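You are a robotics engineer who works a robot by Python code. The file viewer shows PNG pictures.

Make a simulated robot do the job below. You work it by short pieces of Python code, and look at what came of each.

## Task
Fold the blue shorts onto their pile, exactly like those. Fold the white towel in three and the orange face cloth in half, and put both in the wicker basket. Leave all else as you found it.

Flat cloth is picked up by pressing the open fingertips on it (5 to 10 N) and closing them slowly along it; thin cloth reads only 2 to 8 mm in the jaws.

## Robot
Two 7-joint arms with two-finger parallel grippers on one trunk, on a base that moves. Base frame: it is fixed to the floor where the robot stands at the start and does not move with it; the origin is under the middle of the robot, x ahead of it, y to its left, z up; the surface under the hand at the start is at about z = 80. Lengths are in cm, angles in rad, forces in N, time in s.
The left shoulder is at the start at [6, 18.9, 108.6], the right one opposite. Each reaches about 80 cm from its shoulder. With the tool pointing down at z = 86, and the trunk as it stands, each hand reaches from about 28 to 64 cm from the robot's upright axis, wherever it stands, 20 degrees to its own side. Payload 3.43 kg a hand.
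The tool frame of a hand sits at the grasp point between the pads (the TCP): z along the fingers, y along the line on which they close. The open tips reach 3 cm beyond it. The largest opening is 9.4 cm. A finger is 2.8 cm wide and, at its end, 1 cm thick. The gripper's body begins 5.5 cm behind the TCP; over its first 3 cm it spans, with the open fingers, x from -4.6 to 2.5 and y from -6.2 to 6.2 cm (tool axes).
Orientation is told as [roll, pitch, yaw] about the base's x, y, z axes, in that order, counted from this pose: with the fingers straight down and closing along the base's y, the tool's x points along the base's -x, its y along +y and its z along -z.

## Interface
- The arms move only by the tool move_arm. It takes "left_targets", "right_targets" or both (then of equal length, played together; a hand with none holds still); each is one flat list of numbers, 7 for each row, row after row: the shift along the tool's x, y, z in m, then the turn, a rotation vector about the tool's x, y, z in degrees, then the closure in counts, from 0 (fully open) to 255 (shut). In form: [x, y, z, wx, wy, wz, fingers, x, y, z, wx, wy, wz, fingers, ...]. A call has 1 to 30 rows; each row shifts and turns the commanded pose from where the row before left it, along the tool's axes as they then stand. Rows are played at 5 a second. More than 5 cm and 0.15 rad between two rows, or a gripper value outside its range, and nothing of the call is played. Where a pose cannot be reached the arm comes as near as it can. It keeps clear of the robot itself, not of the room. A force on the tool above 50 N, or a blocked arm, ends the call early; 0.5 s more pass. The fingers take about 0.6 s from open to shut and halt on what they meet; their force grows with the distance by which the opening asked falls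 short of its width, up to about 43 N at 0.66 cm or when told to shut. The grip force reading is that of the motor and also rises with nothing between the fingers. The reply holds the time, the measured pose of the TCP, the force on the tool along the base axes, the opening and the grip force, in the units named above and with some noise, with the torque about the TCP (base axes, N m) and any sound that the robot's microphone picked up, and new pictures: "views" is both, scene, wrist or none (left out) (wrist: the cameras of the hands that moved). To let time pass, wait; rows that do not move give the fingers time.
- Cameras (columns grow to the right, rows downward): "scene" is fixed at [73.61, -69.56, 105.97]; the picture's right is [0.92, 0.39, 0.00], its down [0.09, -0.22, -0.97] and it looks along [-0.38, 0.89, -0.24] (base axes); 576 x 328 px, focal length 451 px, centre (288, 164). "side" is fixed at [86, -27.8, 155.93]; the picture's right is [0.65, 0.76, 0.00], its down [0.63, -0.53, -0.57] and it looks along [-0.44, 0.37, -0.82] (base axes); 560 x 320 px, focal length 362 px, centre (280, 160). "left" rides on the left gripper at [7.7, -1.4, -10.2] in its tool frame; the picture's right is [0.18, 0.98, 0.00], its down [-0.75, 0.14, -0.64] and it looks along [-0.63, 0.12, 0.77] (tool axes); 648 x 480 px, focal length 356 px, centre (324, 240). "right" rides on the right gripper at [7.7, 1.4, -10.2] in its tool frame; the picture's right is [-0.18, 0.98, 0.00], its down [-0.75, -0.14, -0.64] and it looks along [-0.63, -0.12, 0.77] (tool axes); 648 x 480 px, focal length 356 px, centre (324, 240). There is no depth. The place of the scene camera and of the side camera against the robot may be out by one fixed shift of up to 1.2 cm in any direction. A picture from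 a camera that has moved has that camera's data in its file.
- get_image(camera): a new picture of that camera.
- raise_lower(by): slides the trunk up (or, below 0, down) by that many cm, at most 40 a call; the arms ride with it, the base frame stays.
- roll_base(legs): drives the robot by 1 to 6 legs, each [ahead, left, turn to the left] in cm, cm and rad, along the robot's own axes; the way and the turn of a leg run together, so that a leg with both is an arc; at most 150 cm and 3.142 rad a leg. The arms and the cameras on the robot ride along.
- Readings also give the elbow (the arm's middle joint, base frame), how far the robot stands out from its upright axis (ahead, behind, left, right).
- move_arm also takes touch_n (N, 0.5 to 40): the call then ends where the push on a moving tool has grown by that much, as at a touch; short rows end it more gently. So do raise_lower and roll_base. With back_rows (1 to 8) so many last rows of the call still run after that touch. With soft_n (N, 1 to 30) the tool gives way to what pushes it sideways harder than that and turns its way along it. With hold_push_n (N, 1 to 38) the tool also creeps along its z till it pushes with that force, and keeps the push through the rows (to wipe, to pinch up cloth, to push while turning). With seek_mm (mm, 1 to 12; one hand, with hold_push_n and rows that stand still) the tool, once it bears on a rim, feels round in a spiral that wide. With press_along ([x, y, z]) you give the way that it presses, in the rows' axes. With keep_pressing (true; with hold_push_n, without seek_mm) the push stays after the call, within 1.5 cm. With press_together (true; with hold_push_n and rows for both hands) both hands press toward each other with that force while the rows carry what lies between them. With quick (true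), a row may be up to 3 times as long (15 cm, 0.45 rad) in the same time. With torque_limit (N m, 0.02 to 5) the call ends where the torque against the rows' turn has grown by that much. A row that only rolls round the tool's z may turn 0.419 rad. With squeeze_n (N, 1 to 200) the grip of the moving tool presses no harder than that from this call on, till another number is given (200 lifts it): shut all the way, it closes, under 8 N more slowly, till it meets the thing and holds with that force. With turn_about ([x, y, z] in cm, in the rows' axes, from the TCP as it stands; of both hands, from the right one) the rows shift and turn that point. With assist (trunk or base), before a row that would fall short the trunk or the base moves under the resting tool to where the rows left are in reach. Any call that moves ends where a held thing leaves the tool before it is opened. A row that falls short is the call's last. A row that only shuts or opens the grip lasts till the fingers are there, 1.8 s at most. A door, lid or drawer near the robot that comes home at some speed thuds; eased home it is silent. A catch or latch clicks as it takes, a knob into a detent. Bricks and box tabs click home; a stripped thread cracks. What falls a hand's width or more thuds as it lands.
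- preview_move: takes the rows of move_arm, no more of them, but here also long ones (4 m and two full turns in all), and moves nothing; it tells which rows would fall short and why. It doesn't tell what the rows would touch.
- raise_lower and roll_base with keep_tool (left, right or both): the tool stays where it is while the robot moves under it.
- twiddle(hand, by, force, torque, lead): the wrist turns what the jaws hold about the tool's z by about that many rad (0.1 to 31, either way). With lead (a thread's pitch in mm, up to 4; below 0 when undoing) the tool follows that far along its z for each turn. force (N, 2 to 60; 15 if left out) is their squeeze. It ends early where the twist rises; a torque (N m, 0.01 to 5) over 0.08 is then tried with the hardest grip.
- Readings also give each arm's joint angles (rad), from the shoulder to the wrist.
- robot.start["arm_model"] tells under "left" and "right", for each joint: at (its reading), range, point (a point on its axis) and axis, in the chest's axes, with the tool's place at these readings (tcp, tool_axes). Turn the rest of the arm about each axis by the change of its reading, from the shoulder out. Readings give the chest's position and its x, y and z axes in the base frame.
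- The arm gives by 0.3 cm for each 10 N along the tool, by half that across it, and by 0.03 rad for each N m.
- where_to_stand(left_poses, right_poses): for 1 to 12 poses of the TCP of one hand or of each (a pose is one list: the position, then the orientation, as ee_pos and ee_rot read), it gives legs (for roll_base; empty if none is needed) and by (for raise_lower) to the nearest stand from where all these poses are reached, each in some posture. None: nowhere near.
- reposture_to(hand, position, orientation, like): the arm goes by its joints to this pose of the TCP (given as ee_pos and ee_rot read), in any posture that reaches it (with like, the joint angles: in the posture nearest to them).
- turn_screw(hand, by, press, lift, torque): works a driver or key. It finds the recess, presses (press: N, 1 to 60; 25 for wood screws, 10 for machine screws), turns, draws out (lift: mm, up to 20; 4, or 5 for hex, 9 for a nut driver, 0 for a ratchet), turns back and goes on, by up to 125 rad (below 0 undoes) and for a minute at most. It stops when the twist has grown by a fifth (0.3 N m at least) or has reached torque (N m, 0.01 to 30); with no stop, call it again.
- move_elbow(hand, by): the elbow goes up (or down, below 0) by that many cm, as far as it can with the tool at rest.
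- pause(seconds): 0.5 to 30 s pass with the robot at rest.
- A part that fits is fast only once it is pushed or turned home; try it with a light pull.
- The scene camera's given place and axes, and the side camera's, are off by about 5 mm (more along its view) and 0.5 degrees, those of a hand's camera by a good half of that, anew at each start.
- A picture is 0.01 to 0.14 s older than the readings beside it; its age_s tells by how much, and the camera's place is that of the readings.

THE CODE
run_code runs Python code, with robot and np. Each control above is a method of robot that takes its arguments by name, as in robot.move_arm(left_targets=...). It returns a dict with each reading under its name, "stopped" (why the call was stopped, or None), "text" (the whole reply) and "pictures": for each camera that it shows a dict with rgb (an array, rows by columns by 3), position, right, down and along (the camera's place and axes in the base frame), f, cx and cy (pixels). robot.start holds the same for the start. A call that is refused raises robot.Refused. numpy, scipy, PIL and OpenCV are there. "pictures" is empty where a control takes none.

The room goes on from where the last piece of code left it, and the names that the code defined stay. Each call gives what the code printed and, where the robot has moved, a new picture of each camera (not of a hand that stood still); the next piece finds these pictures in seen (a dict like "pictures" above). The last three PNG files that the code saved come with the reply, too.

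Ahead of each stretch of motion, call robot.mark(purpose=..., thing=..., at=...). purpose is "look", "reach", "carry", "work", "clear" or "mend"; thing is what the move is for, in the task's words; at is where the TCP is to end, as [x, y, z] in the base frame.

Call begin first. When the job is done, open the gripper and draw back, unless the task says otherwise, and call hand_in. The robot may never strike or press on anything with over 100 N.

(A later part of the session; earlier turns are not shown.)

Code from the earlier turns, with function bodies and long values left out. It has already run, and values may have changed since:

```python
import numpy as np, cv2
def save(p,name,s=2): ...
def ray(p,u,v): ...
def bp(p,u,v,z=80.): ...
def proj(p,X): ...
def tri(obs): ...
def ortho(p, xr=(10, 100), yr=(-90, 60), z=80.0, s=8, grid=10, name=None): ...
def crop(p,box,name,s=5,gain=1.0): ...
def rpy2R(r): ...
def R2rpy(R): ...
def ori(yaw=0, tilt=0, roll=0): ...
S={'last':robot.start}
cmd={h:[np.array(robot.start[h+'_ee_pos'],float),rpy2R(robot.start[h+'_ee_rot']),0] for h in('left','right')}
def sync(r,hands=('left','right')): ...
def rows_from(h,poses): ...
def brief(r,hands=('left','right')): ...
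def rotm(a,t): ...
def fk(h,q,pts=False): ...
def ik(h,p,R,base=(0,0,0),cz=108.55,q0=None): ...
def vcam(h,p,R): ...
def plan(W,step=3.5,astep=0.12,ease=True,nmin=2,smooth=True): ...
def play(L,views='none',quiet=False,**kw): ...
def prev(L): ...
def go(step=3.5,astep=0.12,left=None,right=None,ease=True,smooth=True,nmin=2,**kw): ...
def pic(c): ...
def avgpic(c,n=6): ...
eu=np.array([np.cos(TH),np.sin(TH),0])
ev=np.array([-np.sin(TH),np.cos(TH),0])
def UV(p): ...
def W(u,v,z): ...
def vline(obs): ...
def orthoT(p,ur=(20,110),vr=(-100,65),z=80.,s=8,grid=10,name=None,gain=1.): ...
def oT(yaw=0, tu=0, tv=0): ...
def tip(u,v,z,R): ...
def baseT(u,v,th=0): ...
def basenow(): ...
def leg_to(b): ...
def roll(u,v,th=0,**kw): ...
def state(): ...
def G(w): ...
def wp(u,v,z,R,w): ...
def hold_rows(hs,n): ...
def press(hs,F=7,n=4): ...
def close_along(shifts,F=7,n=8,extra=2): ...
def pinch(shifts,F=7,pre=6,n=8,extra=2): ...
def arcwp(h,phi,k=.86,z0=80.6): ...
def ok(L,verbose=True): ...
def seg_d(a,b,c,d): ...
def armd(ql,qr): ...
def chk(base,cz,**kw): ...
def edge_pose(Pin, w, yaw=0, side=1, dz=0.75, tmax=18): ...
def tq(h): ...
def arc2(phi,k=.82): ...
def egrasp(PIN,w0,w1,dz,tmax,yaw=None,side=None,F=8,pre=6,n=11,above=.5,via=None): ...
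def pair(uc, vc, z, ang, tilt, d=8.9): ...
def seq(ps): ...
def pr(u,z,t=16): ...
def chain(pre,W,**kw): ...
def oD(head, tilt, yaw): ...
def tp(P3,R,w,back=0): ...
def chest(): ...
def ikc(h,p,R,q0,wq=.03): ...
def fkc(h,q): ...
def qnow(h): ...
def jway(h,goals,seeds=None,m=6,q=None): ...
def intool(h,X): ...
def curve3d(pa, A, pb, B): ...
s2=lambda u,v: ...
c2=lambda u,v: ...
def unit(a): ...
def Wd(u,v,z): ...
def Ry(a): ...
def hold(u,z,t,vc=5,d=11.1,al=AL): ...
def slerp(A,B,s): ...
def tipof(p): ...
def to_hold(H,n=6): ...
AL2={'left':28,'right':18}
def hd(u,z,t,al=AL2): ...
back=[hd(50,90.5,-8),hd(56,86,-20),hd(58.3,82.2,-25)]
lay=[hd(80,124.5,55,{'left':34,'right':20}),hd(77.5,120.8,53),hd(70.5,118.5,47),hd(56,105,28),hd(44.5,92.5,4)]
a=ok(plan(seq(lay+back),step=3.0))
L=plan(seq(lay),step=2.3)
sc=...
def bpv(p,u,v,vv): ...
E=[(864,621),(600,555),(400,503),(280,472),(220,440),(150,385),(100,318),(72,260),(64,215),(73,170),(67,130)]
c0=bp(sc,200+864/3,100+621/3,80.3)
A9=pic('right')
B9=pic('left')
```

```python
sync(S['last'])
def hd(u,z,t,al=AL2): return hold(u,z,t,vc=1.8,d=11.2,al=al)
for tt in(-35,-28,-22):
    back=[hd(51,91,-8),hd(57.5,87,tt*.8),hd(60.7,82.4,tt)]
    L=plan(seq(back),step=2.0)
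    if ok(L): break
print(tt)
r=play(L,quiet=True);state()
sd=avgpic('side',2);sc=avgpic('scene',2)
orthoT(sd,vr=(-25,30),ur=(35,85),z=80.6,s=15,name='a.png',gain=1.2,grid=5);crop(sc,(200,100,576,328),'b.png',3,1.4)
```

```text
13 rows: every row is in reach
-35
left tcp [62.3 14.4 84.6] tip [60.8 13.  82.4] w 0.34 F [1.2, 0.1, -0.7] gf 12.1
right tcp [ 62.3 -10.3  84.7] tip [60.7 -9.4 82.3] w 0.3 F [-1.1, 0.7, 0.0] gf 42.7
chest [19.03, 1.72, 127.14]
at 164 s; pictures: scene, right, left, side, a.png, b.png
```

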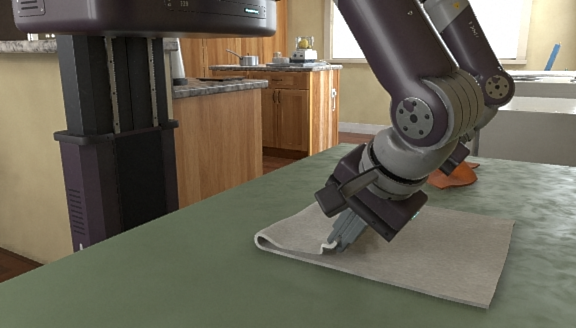

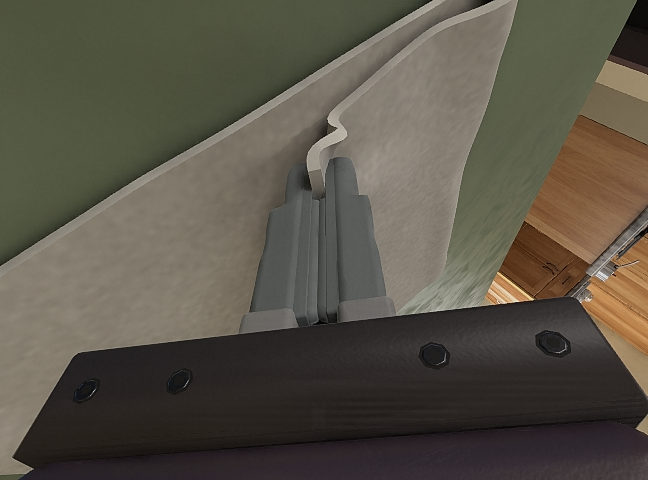

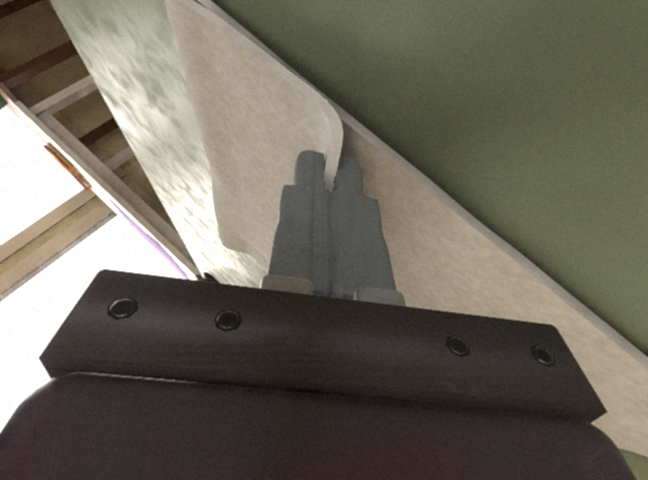

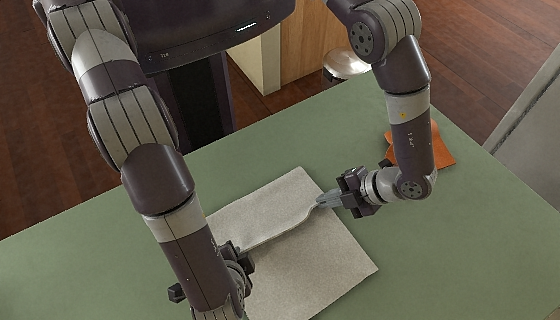

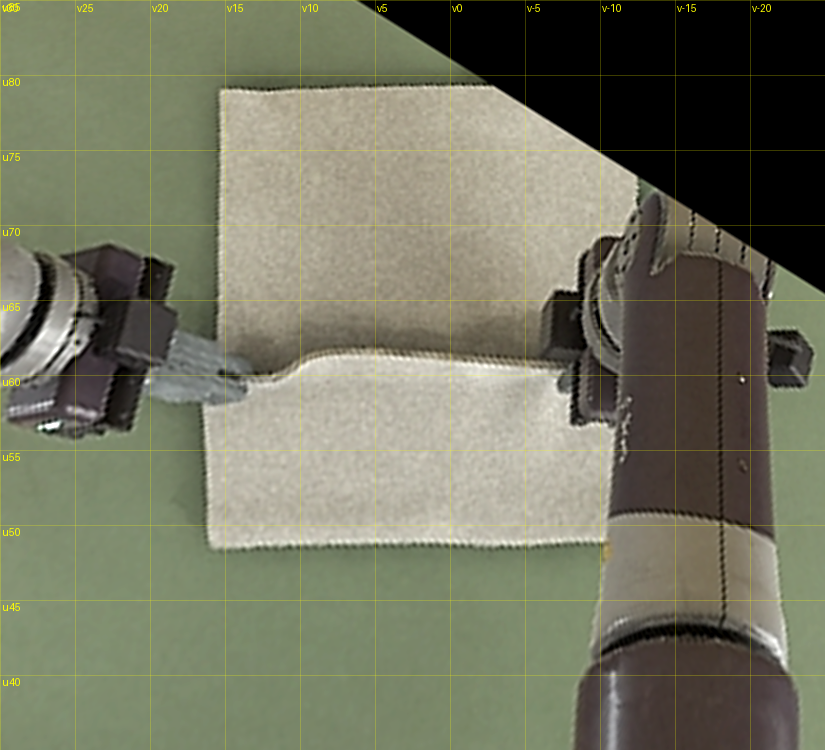

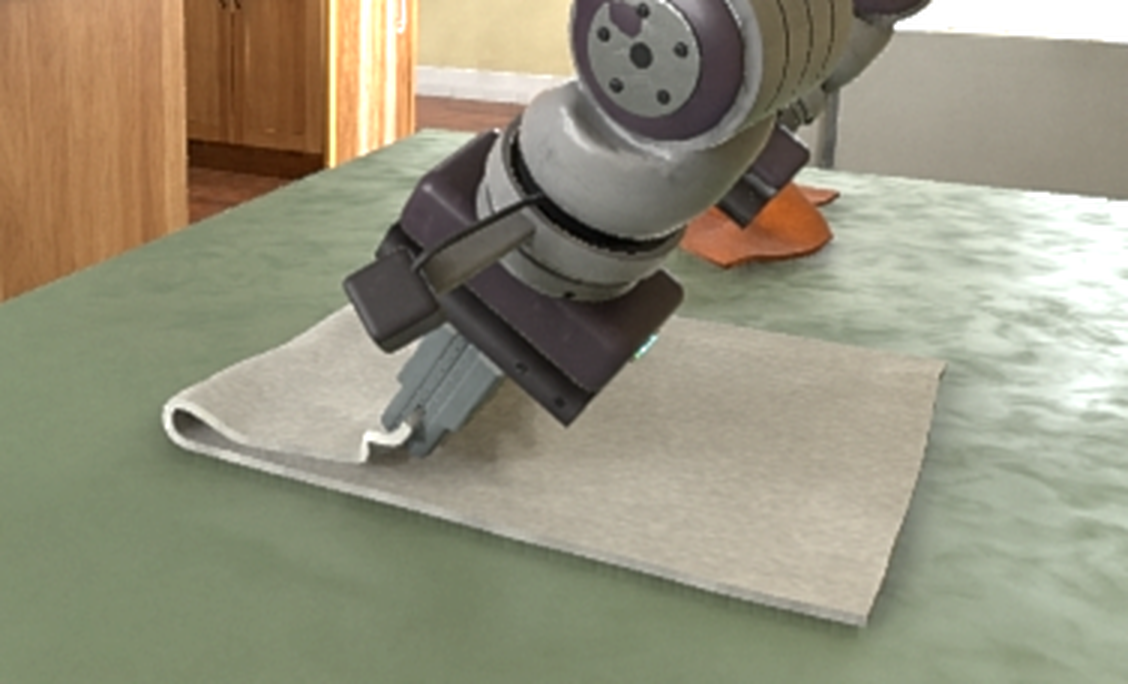

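```python
sync(S['last'])
def release_rows(h,ws,lift=.25,keep=None):
    p,R,g=cmd[h];y=R[:,1]*np.sign(R[2,1]) if keep is None else keep
    return [(p+y*(w-.4)/2*.8+np.array([0,0,lift]),R,G(w)) for w in ws]
pre={h:release_rows(h,(1.3,2.2,2.6)) for h in('left','right')}
W2={}
for h,v,yw in(('left',11.8,-90),('right',-9.6,90)):
    p,R,g=pre[h][-1]
    W2[h]=[(p-4*R[:,2]+1.0*eu,R,G(3)),wp(76.5,v,94,oT(yw),4.3)]
L=chain(pre,W2,step=3,astep=.12)
robot.mark(purpose='reach',thing='white towel',at=W(76.5,-9.6,83.5).tolist())
if ok(L):
    r=play(L,quiet=True);state()
    r=robot.raise_lower(by=-9);S['last']=r;sync(r);state()
    sd=avgpic('side',2);A9=avgpic('right',2);B9=avgpic('left',2)
    orthoT(sd,vr=(-25,30),ur=(35,85),z=80.6,s=15,name='a.png',gain=1.2,grid=5)
    orthoT(A9,vr=(-20,5),ur=(62,87),z=80.4,s=24,name='b.png',gain=1.2,grid=5);orthoT(B9,vr=(-3,22),ur=(62,87),z=80.4,s=24,name='c.png',gain=1.,grid=5)
```

```text
13 rows: left hand would fall short: row 10, 11, 12 (row 10: joint 3, 5 at its end (1 is at the shoulder); short by 1.2 cm and 0.07 rad; another posture of the arm reaches the last pose; with assist the robot looks for a place from which the rows are in reach)
right hand would fall short: row 7, 8, 9, 10, 11, 13 (row 7: joint 5 at its end (1 is at the shoulder); short by 2.1 cm and 0.087 rad; another posture of the arm reaches the last pose; with assist the robot looks for a place from which the rows are in reach)
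at 164 s; pictures: scene, side
```

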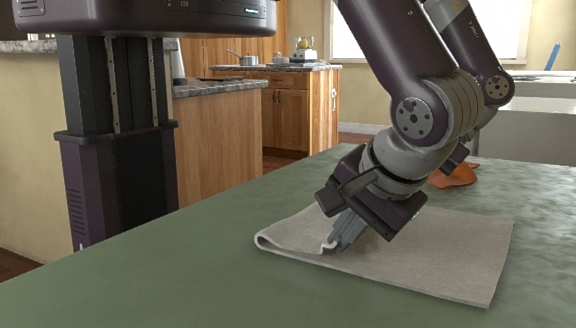

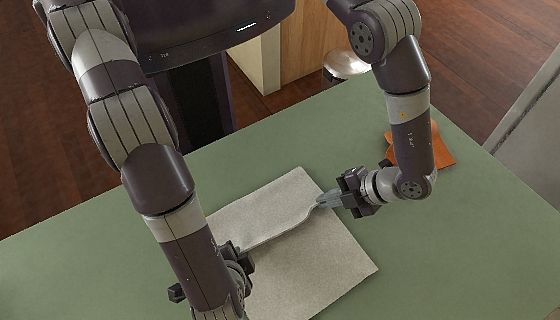

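```python
brief(S['last']);sync(S['last'])
W2={}
for h,v,yw,sg in(('left',11.8,-90,-1),('right',-9.6,90,1)):
    p,R,g=pre[h][-1];a=(p-4*R[:,2]+1.0*eu+[0,0,1],R,G(3))
    qa,e=ikc(h,a[0],a[1],qnow(h));print(h,qa.round(2),e.round(2))
    keep=list(cmd[h]);cmd[h][2]=G(3)
    w_=jway(h,[wp(76.5,v,94,oT(yw),4.3)],[[0,1.,.2,1.1,0,.8,-1.4]],m=10,q=qa);cmd[h]=keep
    W2[h]=[a]+w_;print([UV(tipof(x)).tolist() for x in w_])
L=chain(pre,W2,step=3,astep=.11);ok(L)
```

```text
t 164.0 stopped None
  left [63.76, 5.51, 84.55] [-38.8, -22.6, -81.1] F [1.2, 0.1, -0.7] w 0.34 gf 12.1 q [0.033, 1.749, -0.199, 1.072, -2.623, -1.194, 1.344]
  right [60.27, -19.0, 84.66] [36.3, -14.7, 71.2] F [-1.1, 0.7, 0.0] w 0.3 gf 42.7 q [0.028, 1.77, -0.264, 1.059, -2.829, -1.21, 1.422]
left [ 0.07  1.68 -0.23  1.08 -2.66 -1.29  1.38] 0.0
left goal 0 err 0.0 [-0.2   1.17  0.18  0.98 -0.    0.82 -1.35]
[[70.5, 10.4, 87.2], [77.9, 8.0, 88.7], [84.6, 7.8, 90.8], [89.6, 9.5, 92.9], [92.5, 12.3, 94.3], [92.9, 15.2, 94.8], [91.0, 17.3, 94.5], [87.2, 17.6, 93.8], [82.1, 15.8, 93.4], [76.5, 11.8, 94.0]]
right [ 0.05  1.65 -0.21  1.03 -2.83 -1.31  1.43] 0.71
right goal 0 err 0.0 [-0.11  1.15  0.19  1.    0.    0.8  -1.48]
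[[70.0, -5.3, 87.3], [77.5, -2.5, 89.0], [84.3, -2.3, 91.3], [89.6, -4.3, 93.6], [92.7, -7.8, 95.2], [93.1, -11.6, 95.8], [91.1, -14.4, 95.4], [87.1, -15.3, 94.4], [81.9, -13.7, 93.6], [76.5, -9.6, 94.0]]
31 rows: right hand would fall short: row 22, 23, 24, 25 (row 22: the arm can't take that pose from this posture; short by 1.6 cm and 0.105 rad; another posture of the arm reaches the last pose; with assist the robot looks for a place from which the rows are in reach)
at 164 s; pictures: scene, side
```

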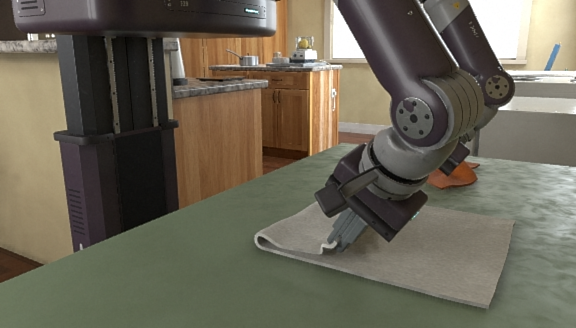

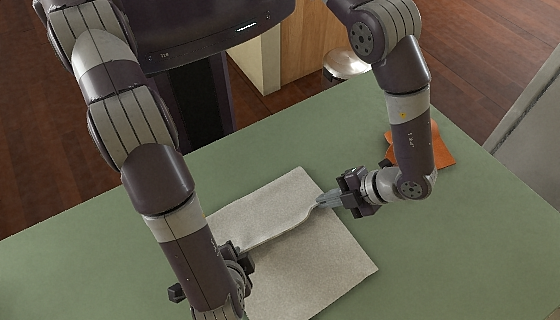

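```python
def lean(h,t,a): return oT(-90 if h=='left' else 90,t)@Ry(-a)
for a in(10,13,16,19,22):
    W2={}
    for h,v in(('left',11.8),('right',-9.6)):
        p,R,g=pre[h][-1]
        W2[h]=[(p-3.5*R[:,2]+1.5*eu+[0,0,.5],slerp(R,lean(h,-15,a+5),.5),G(3)),wp(76.8,v,86,lean(h,0,a),4.3),wp(76.8,v,81,lean(h,0,a),4.3)]
    print(a,end=' ');ok(chain(pre,W2,step=3,astep=.12))
```

```text
10 13 rows: right hand would fall short: row 9 (row 9: joint 5 at its end (1 is at the shoulder); short by 0.8 cm and 0.017 rad; another posture of the arm reaches the last pose; with assist the robot looks for a place from which the rows are in reach)
13 12 rows: every row is in reach
16 12 rows: every row is in reach
19 12 rows: every row is in reach
22 12 rows: every row is in reach
at 164 s; pictures: scene, side
```

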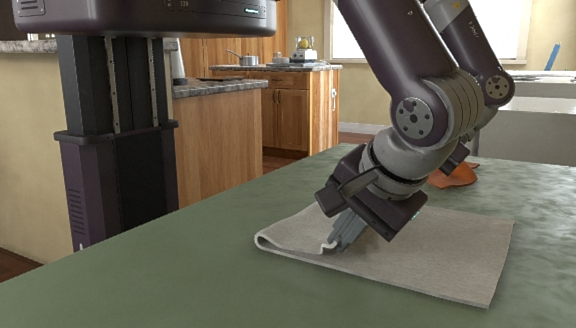

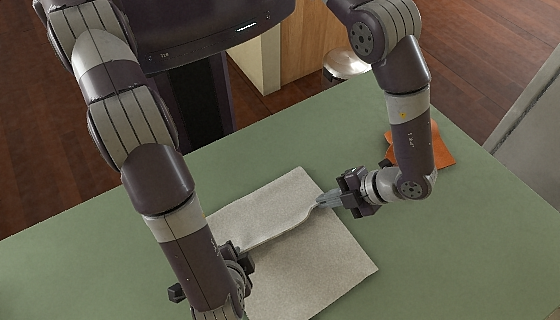

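```python
LA={'left':10,'right':13};W2={}
for h,v in(('left',11.8),('right',-9.6)):
    p,R,g=pre[h][-1];a=LA[h]
    W2[h]=[(p-3.5*R[:,2]+1.5*eu+[0,0,.8],slerp(R,lean(h,-15,a+5),.5),G(3)),wp(76.8,v,85,lean(h,0,a),4.3)]
L=chain(pre,W2,step=2.8,astep=.12)
robot.mark(purpose='reach',thing='white towel',at=W(76.5,-9.6,83.5).tolist())
if ok(L):
    r=play(L,quiet=True);state();brief(r)
    sd=avgpic('side',2);A9=avgpic('right',2);B9=avgpic('left',2)
    orthoT(sd,vr=(-25,30),ur=(35,85),z=80.8,s=15,name='a.png',gain=1.2,grid=5)
    orthoT(A9,vr=(-20,5),ur=(62,87),z=80.4,s=24,name='b.png',gain=1.2,grid=5);orthoT(B9,vr=(-3,22),ur=(62,87),z=80.4,s=24,name='c.png',gain=1.,grid=5)
```

```text
11 rows: every row is in reach
left tcp [76.6 12.4 88. ] tip [76.6 11.9 85.1] w 4.33 F [0.6, -0.1, 0.0] gf 0.0
right tcp [ 76.8 -10.4  88. ] tip [76.8 -9.7 85.1] w 4.18 F [-0.9, -0.2, -0.2] gf 0.0
chest [19.06, 1.71, 127.14]
t 166.9 stopped None
  left [77.54, 1.52, 88.01] [0.0, -10.3, -98.2] F [0.6, -0.1, 0.0] w 4.33 gf 0.0 q [-0.12, 1.581, -0.215, 1.075, -2.861, -0.693, 1.489]
  right [74.56, -21.1, 88.01] [0.0, -13.2, 82.0] F [-0.9, -0.2, -0.2] w 4.18 gf 0.0 q [-0.005, 1.627, -0.271, 1.068, -2.798, -0.745, 1.304]
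at 167 s; pictures: scene, right, left, side, a.png, b.png, c.png
```

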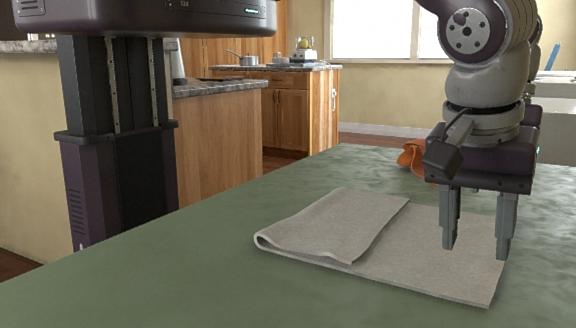

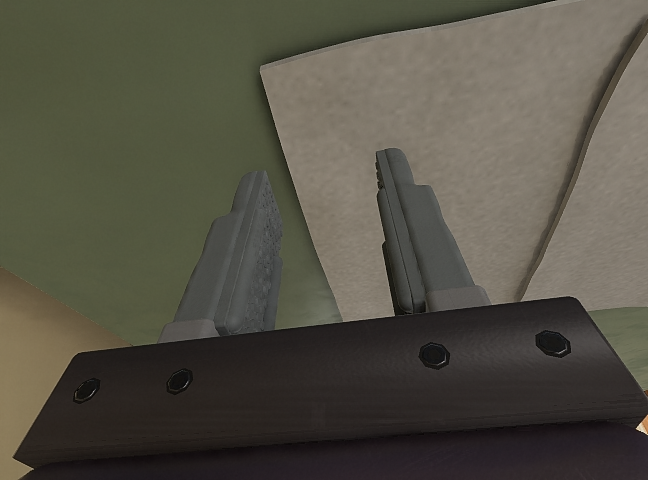

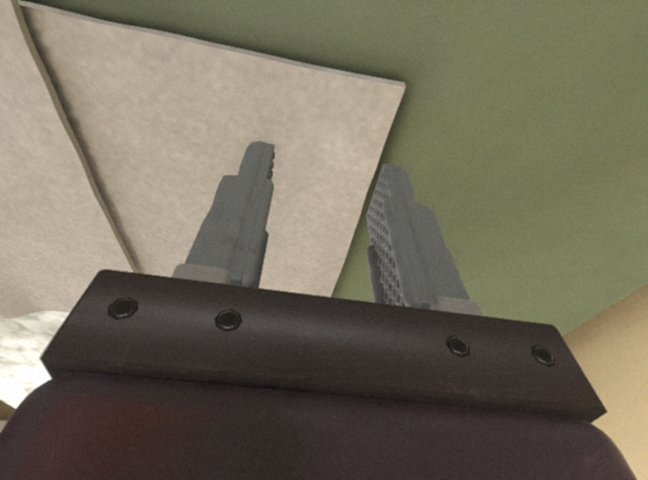

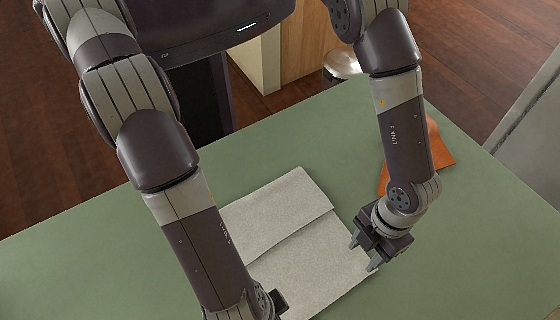

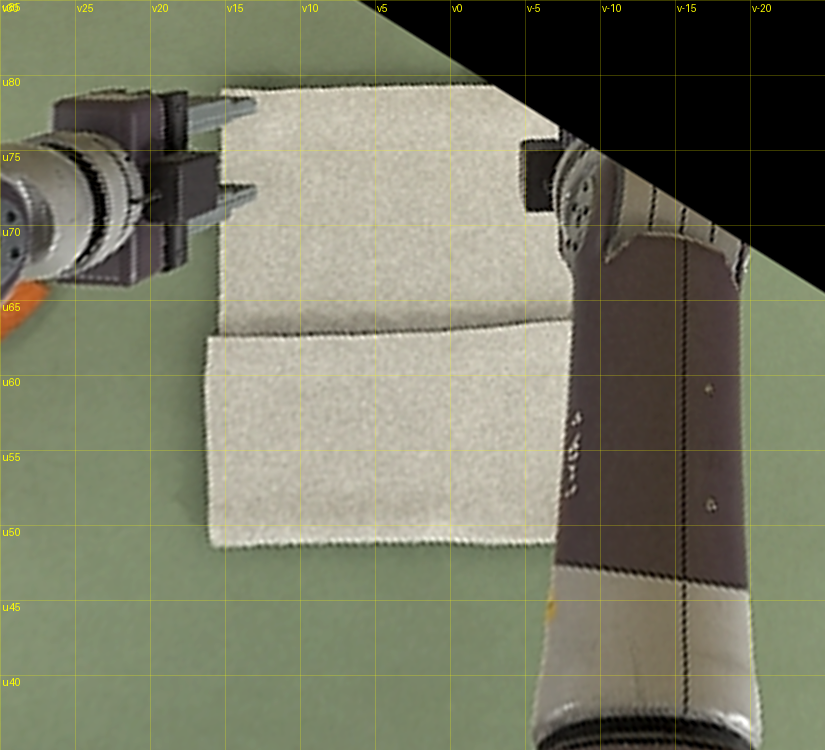

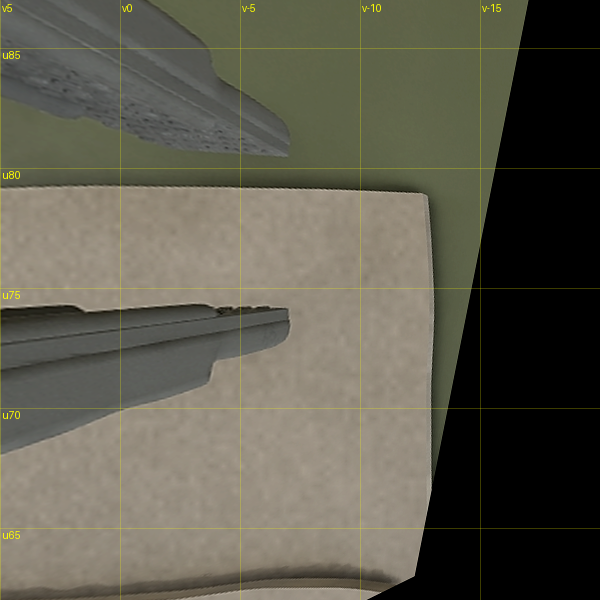

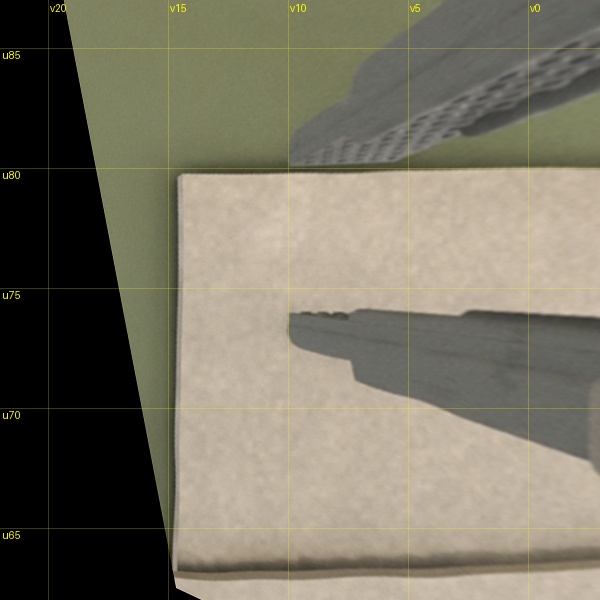

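```python
sync(S['last'])
go(left=[wp(76.5,11.3,81.4,lean('left',0,11),4.3)],right=[wp(75.9,-9.7,81.2,lean('right',0,13),4.3)],step=2.2,quiet=True);sync(S['last'])
r=pinch({'left':-1.9*eu,'right':-1.9*eu},F=7,pre=7,n=8,extra=3);state();print(r['stopped'],r['clock'])
```

```text
left tcp [74.6 11.7 83.8] tip [74.6 11.1 80.8] w 0.53 F [2.3, -1.5, 6.6] gf 10.2
right tcp [ 74.1 -10.2  83.6] tip [74.1 -9.5 80.7] w 0.57 F [1.3, 0.2, 8.3] gf 6.4
chest [18.93, 1.7, 127.16]
None 172.6
at 173 s; pictures: scene, right, left, side
```

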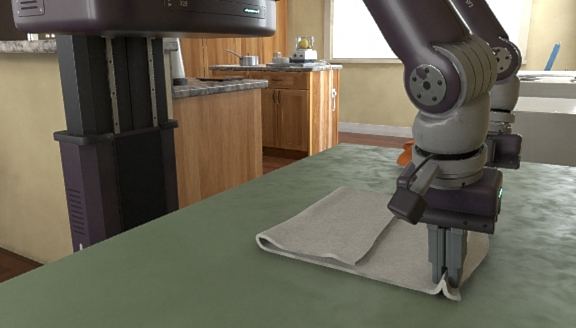

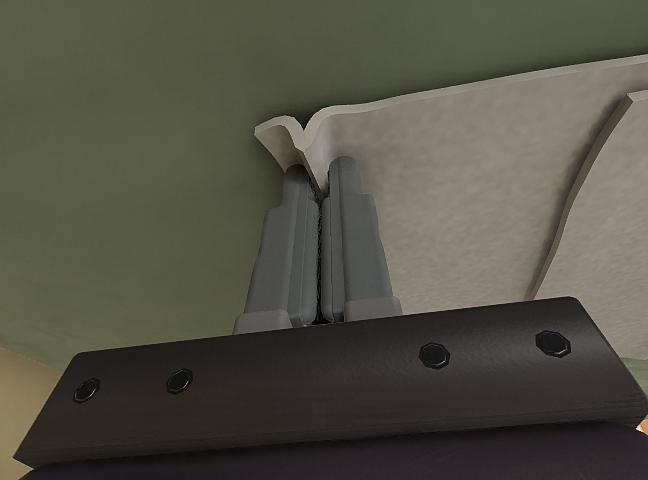

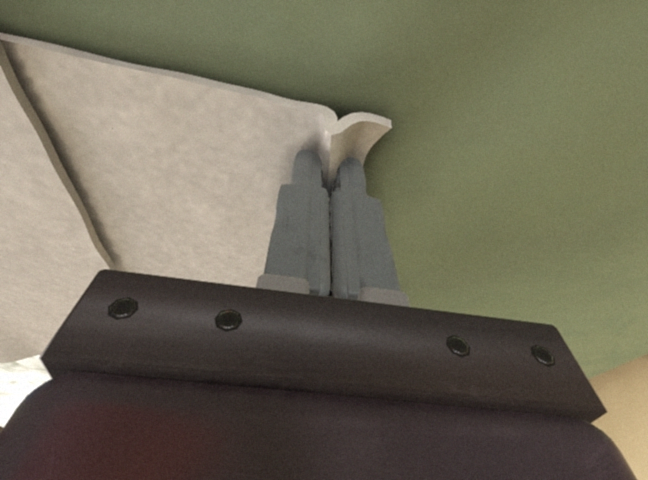

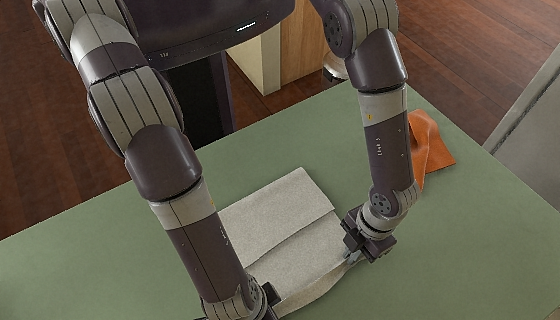

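```python
sync(S['last'])
FC={'left':(65.45,9.15,11.2),'right':(65.05,9.05,-9.5)}
def arc3(h,phi,k=.85):
    uc,r_,v=FC[h];a=np.radians(phi);t=np.interp(phi,[0,30,90,150,180],[0,3,18,34,38])
    return wp(uc+r_*np.cos(a),v,80.8+k*r_*np.sin(a)+1.7*phi/180,lean(h,t,np.interp(phi,[0,60,180],[12,17,17])),0)
L=plan({h:[arc3(h,p) for p in(25,55,90,125,155,180)] for h in FC},step=1.8,astep=.08)
robot.mark(purpose='work',thing='white towel',at=L['right'][-1][0].tolist())
if ok(L):
    r=play(L,quiet=True);state();brief(r)
    sd=avgpic('side',2);sc=avgpic('scene',2)
    orthoT(sd,vr=(-25,30),ur=(35,85),z=81.2,s=15,name='a.png',gain=1.2,grid=5);crop(sc,(200,100,576,328),'b.png',3,1.4)
```

```text
18 rows: every row is in reach
left tcp [54.5 12.  84.6] tip [56.2 11.1 82.3] w 0.49 F [-0.3, -0.1, 1.6] gf 9.3
right tcp [ 54.1 -10.2  84.5] tip [55.8 -9.4 82.2] w 0.53 F [-1.7, -0.1, 0.1] gf 5.1
chest [18.83, 1.72, 126.68]
t 177.7 stopped None
  left [55.6, 4.19, 84.57] [38.8, -13.4, -108.3] F [-0.3, -0.1, 1.6] w 0.49 gf 9.3 q [-0.272, 0.7, 1.45, 1.23, -0.138, -0.948, -1.258]
  right [52.1, -17.76, 84.52] [-38.6, -13.2, 92.3] F [-1.7, -0.1, 0.1] w 0.53 gf 5.1 q [0.07, 0.969, 1.012, 1.592, -0.386, -1.094, -1.457]
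at 178 s; pictures: scene, right, left, side, a.png, b.png
```

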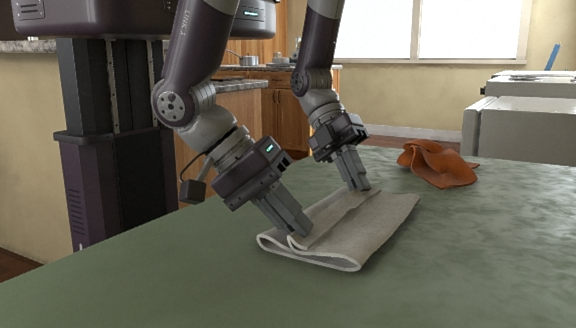

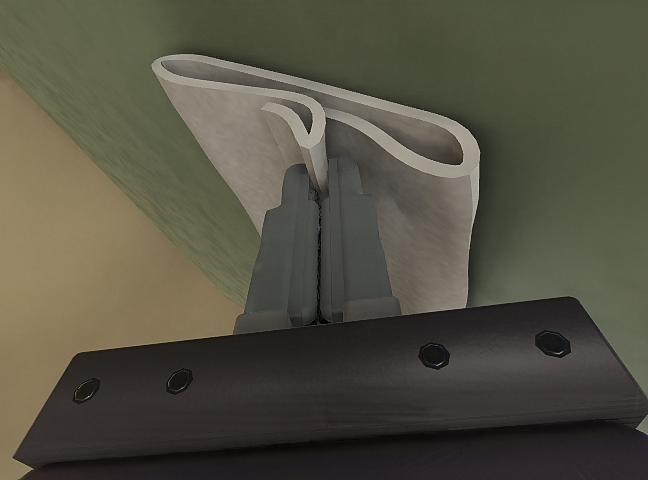

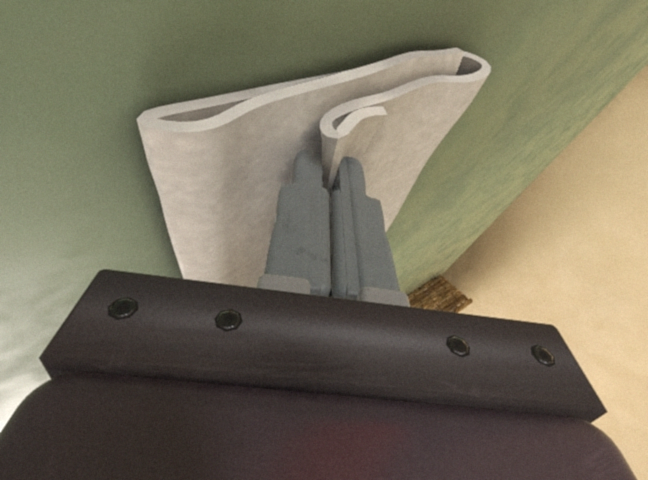

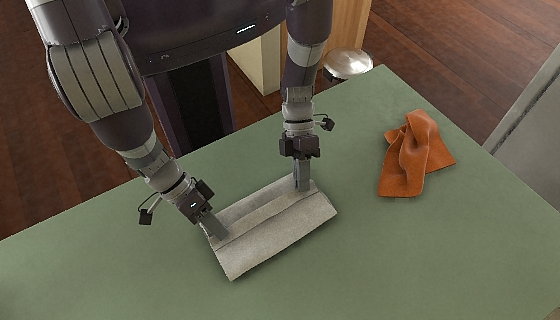

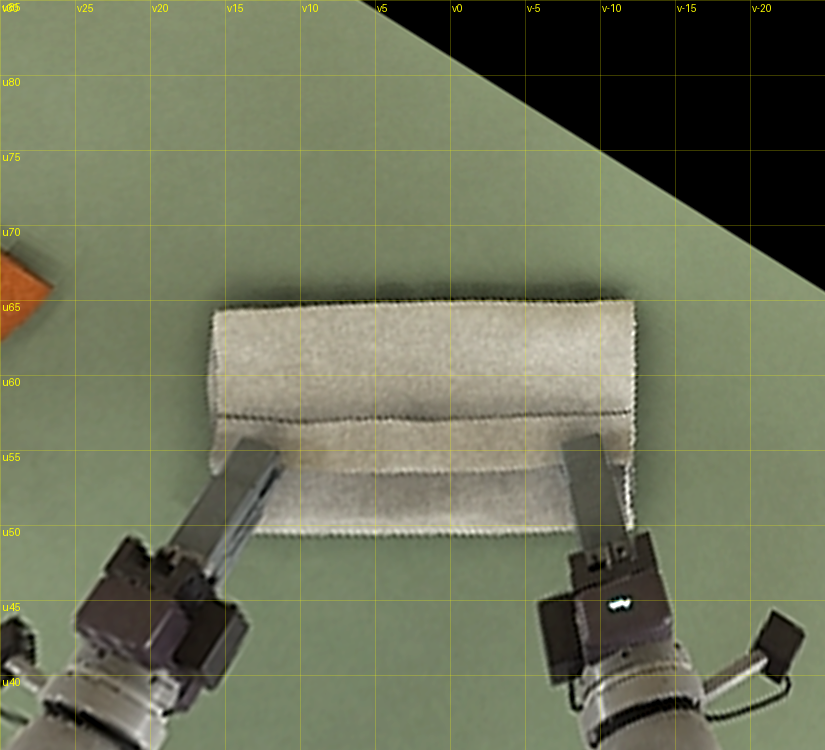

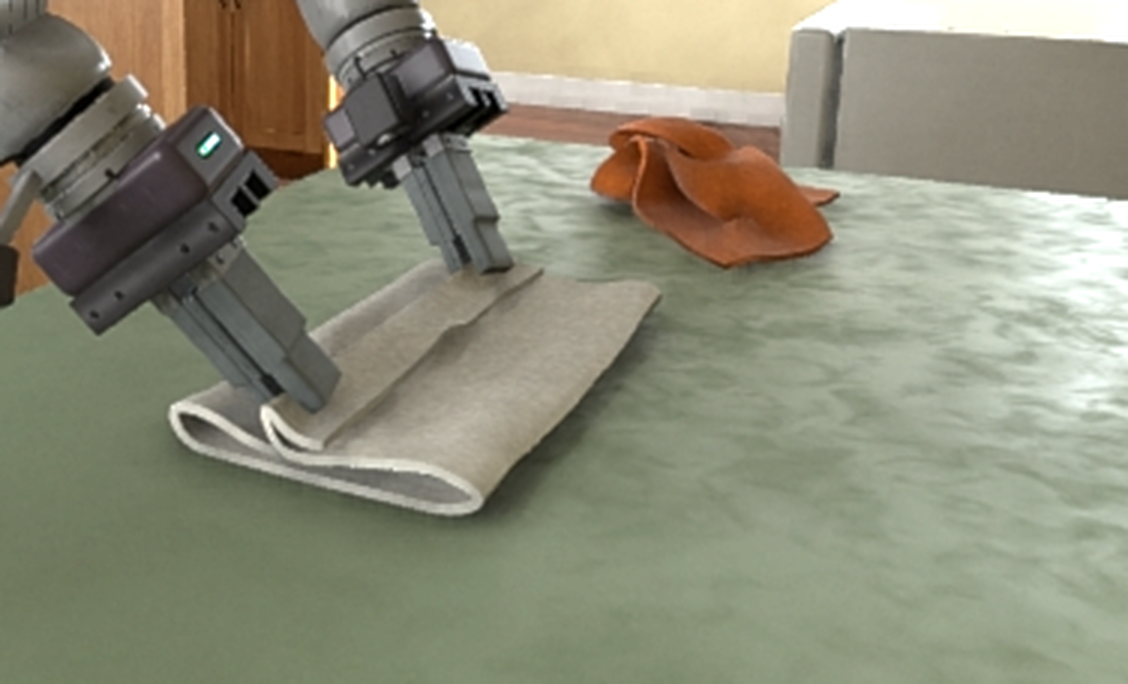

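```python
sync(S['last'])
pre={h:release_rows(h,(1.5,2.6,3.6,3.8),lift=.2) for h in('left','right')}
W2={}
for h,v,sg in(('left',12.5,-1),('right',-10.5,1)):
    p,R,g=pre[h][-1];a=(p-3*eu+[0,0,.7],R,G(3.8));b=(p-6.5*eu+[0,0,2.6],R,G(4.2))
    qa,e=ikc(h,b[0],b[1],qnow(h))
    keep=list(cmd[h]);cmd[h][2]=G(4.2)
    w_=jway(h,[wp(57.3,v,98,oT(0,0,sg*8),5.8)],[[0,.4,.4,1.9,.4,.4,0]],m=6,q=qa);cmd[h]=keep
    W2[h]=[a,b]+w_;print([UV(tipof(x)).tolist() for x in w_])
L=chain(pre,W2,step=2.4,astep=.13)
robot.mark(purpose='clear',thing='white towel',at=L['right'][-1][0].tolist())
if ok(L):
    r=play(L,quiet=True);state();brief(r)
    sd=avgpic('side',2);sc=avgpic('scene',2)
    orthoT(sd,vr=(-25,30),ur=(35,85),z=81.2,s=15,name='a.png',gain=1.2,grid=5);crop(sc,(200,100,576,328),'b.png',3,1.4)
```

```text
left goal 0 err 0.0 [-0.21  0.47  0.55  1.83  0.49  0.29 -0.25]
[[53.9, 12.7, 85.9], [56.0, 14.0, 86.9], [57.3, 14.8, 88.6], [57.8, 14.8, 91.0], [57.7, 14.1, 94.1], [57.3, 12.5, 98.0]]
right goal 0 err 0.0 [-0.04  0.45  0.57  1.83  0.47  0.31 -0.42]
[[52.9, -12.7, 85.1], [54.7, -15.3, 85.7], [56.0, -16.6, 87.5], [56.7, -16.3, 90.1], [57.1, -14.2, 93.6], [57.3, -10.5, 98.0]]
23 rows: every row is in reach
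left tcp [ 57.3  13.  101. ] tip [57.3 12.6 98. ] w 5.81 F [0.3, 0.0, -0.3] gf 0.0
right tcp [ 57.3 -10.8 101. ] tip [ 57.3 -10.4  98. ] w 5.85 F [-0.5, -0.4, 0.0] gf 0.0
chest [18.89, 1.71, 127.39]
t 183.2 stopped None
  left [58.52, 4.78, 100.95] [-8.1, 0.1, -8.2] F [0.3, 0.0, -0.3] w 5.81 gf 0.0 q [-0.206, 0.508, 0.517, 1.859, 0.552, 0.267, -0.314]
  right [55.21, -18.77, 100.98] [8.0, -0.1, -8.1] F [-0.5, -0.4, 0.0] w 5.85 gf 0.0 q [-0.044, 0.314, 0.841, 1.648, 0.407, 0.358, -0.354]
at 183 s; pictures: scene, right, left, side, a.png, b.png
```

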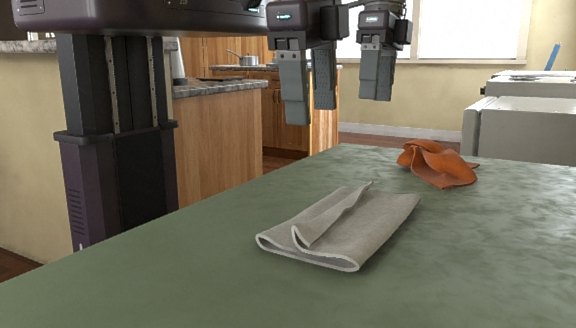

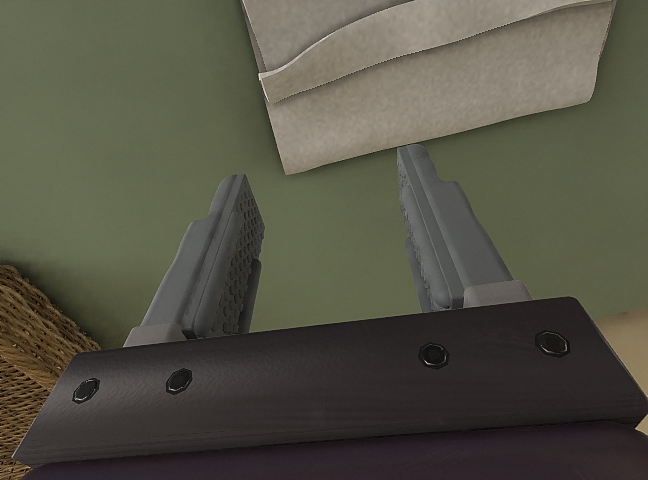

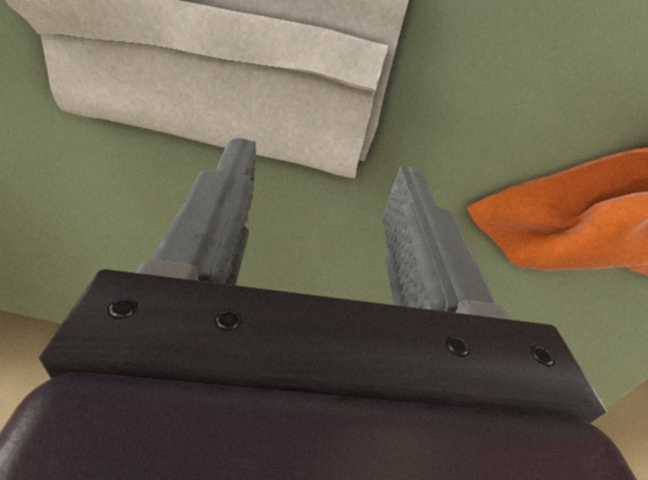

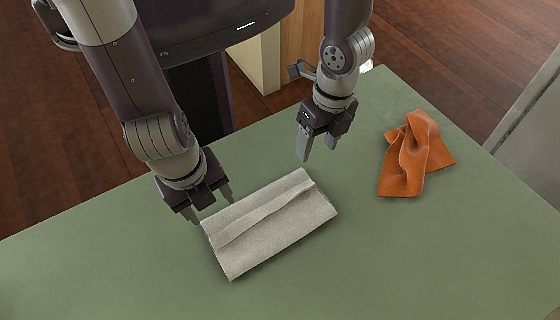

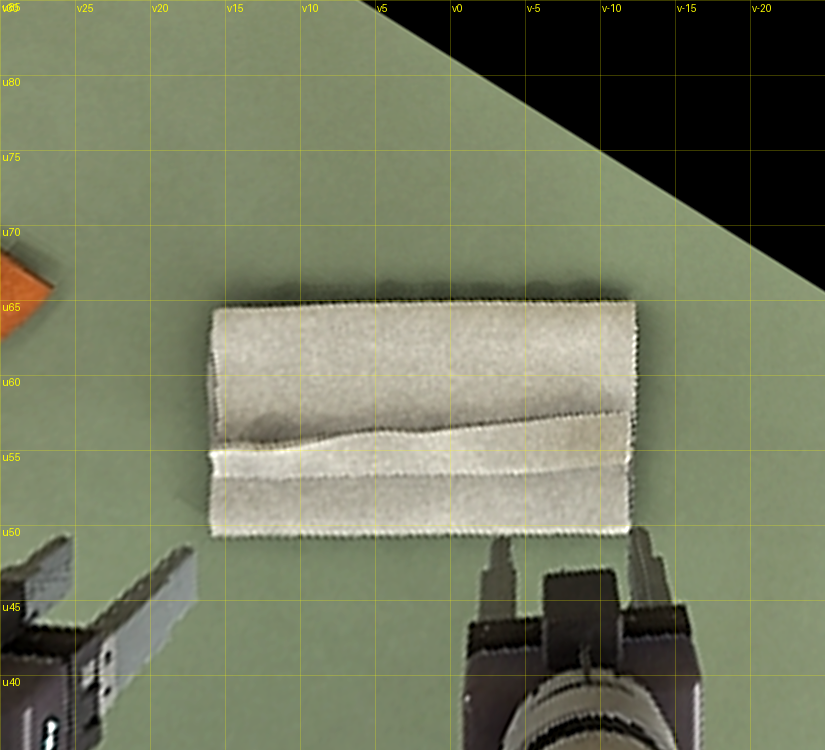

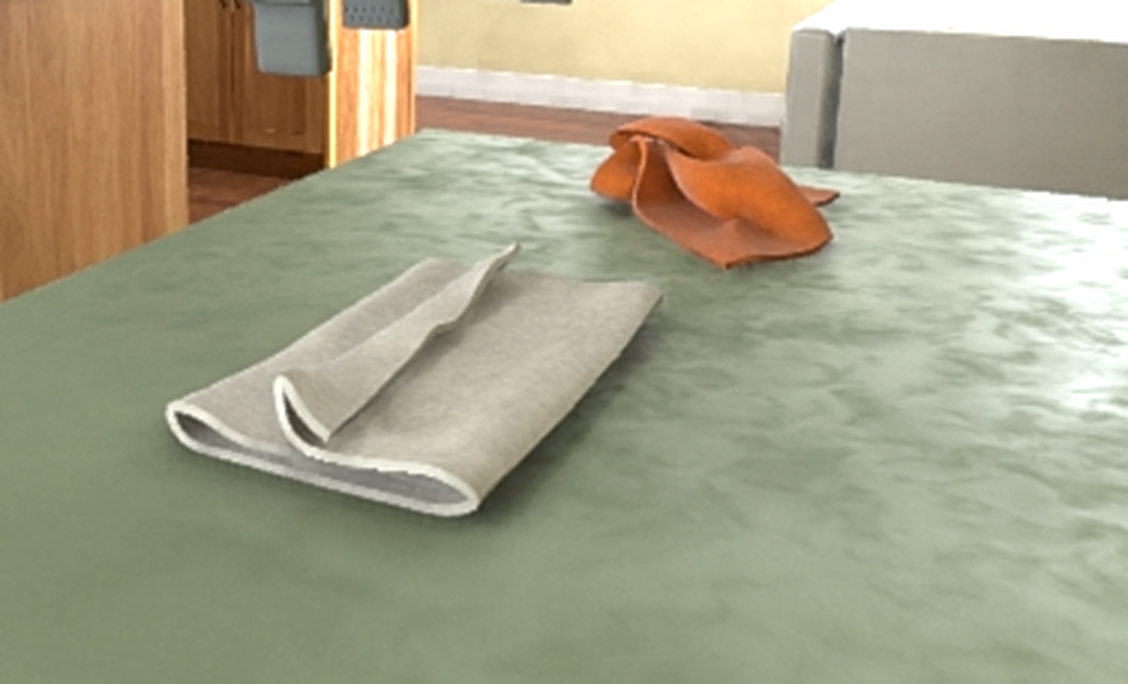

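```python
robot.mark(purpose='mend',thing='white towel',at=W(47.5,-6,85.6).tolist())
r=robot.raise_lower(by=-10);S['last']=r;sync(r)
Rv=oT(0)
def two(u,z): return {'left':wp(u,9.2,z+.15,Rv,7),'right':wp(u,-6.2,z,Rv,7)}
L1=plan(seq([two(60.3,84.5),two(60,81.65)]),step=2.5)
L=chain(L1,seq([two(55.5,81.65),two(52.8,82.2),two(50.5,82.45),two(47.5,82.6)]),step=1.3)
if ok(L):
    r=play(L,quiet=True);state();brief(r)
    sd=avgpic('side',2);sc=avgpic('scene',2)
    orthoT(sd,vr=(-25,30),ur=(35,85),z=81.2,s=15,name='a.png',gain=1.2,grid=5);crop(sc,(200,100,576,328),'b.png',3,1.4)
```

```text
18 rows: every row is in reach
left tcp [47.6  9.2 85.7] tip [47.6  9.2 82.7] w 6.99 F [0.4, -0.1, -0.2] gf 0.0
right tcp [47.5 -6.2 85.5] tip [47.5 -6.2 82.5] w 6.95 F [-0.4, -0.6, 0.3] gf 0.0
chest [18.85, 1.72, 116.74]
t 189.4 stopped None
  left [48.44, 2.39, 85.71] [-0.1, 0.0, -8.1] F [0.4, -0.1, -0.2] w 6.99 gf 0.0 q [-0.531, 0.569, 0.583, 2.03, -0.023, -0.042, 0.569]
  right [46.17, -12.86, 85.5] [-0.1, -0.1, -8.1] F [-0.4, -0.6, 0.3] w 6.95 gf 0.0 q [-0.36, 0.29, 1.002, 1.827, -0.096, 0.021, 0.442]
at 189 s; pictures: scene, right, left, side, a.png, b.png
```

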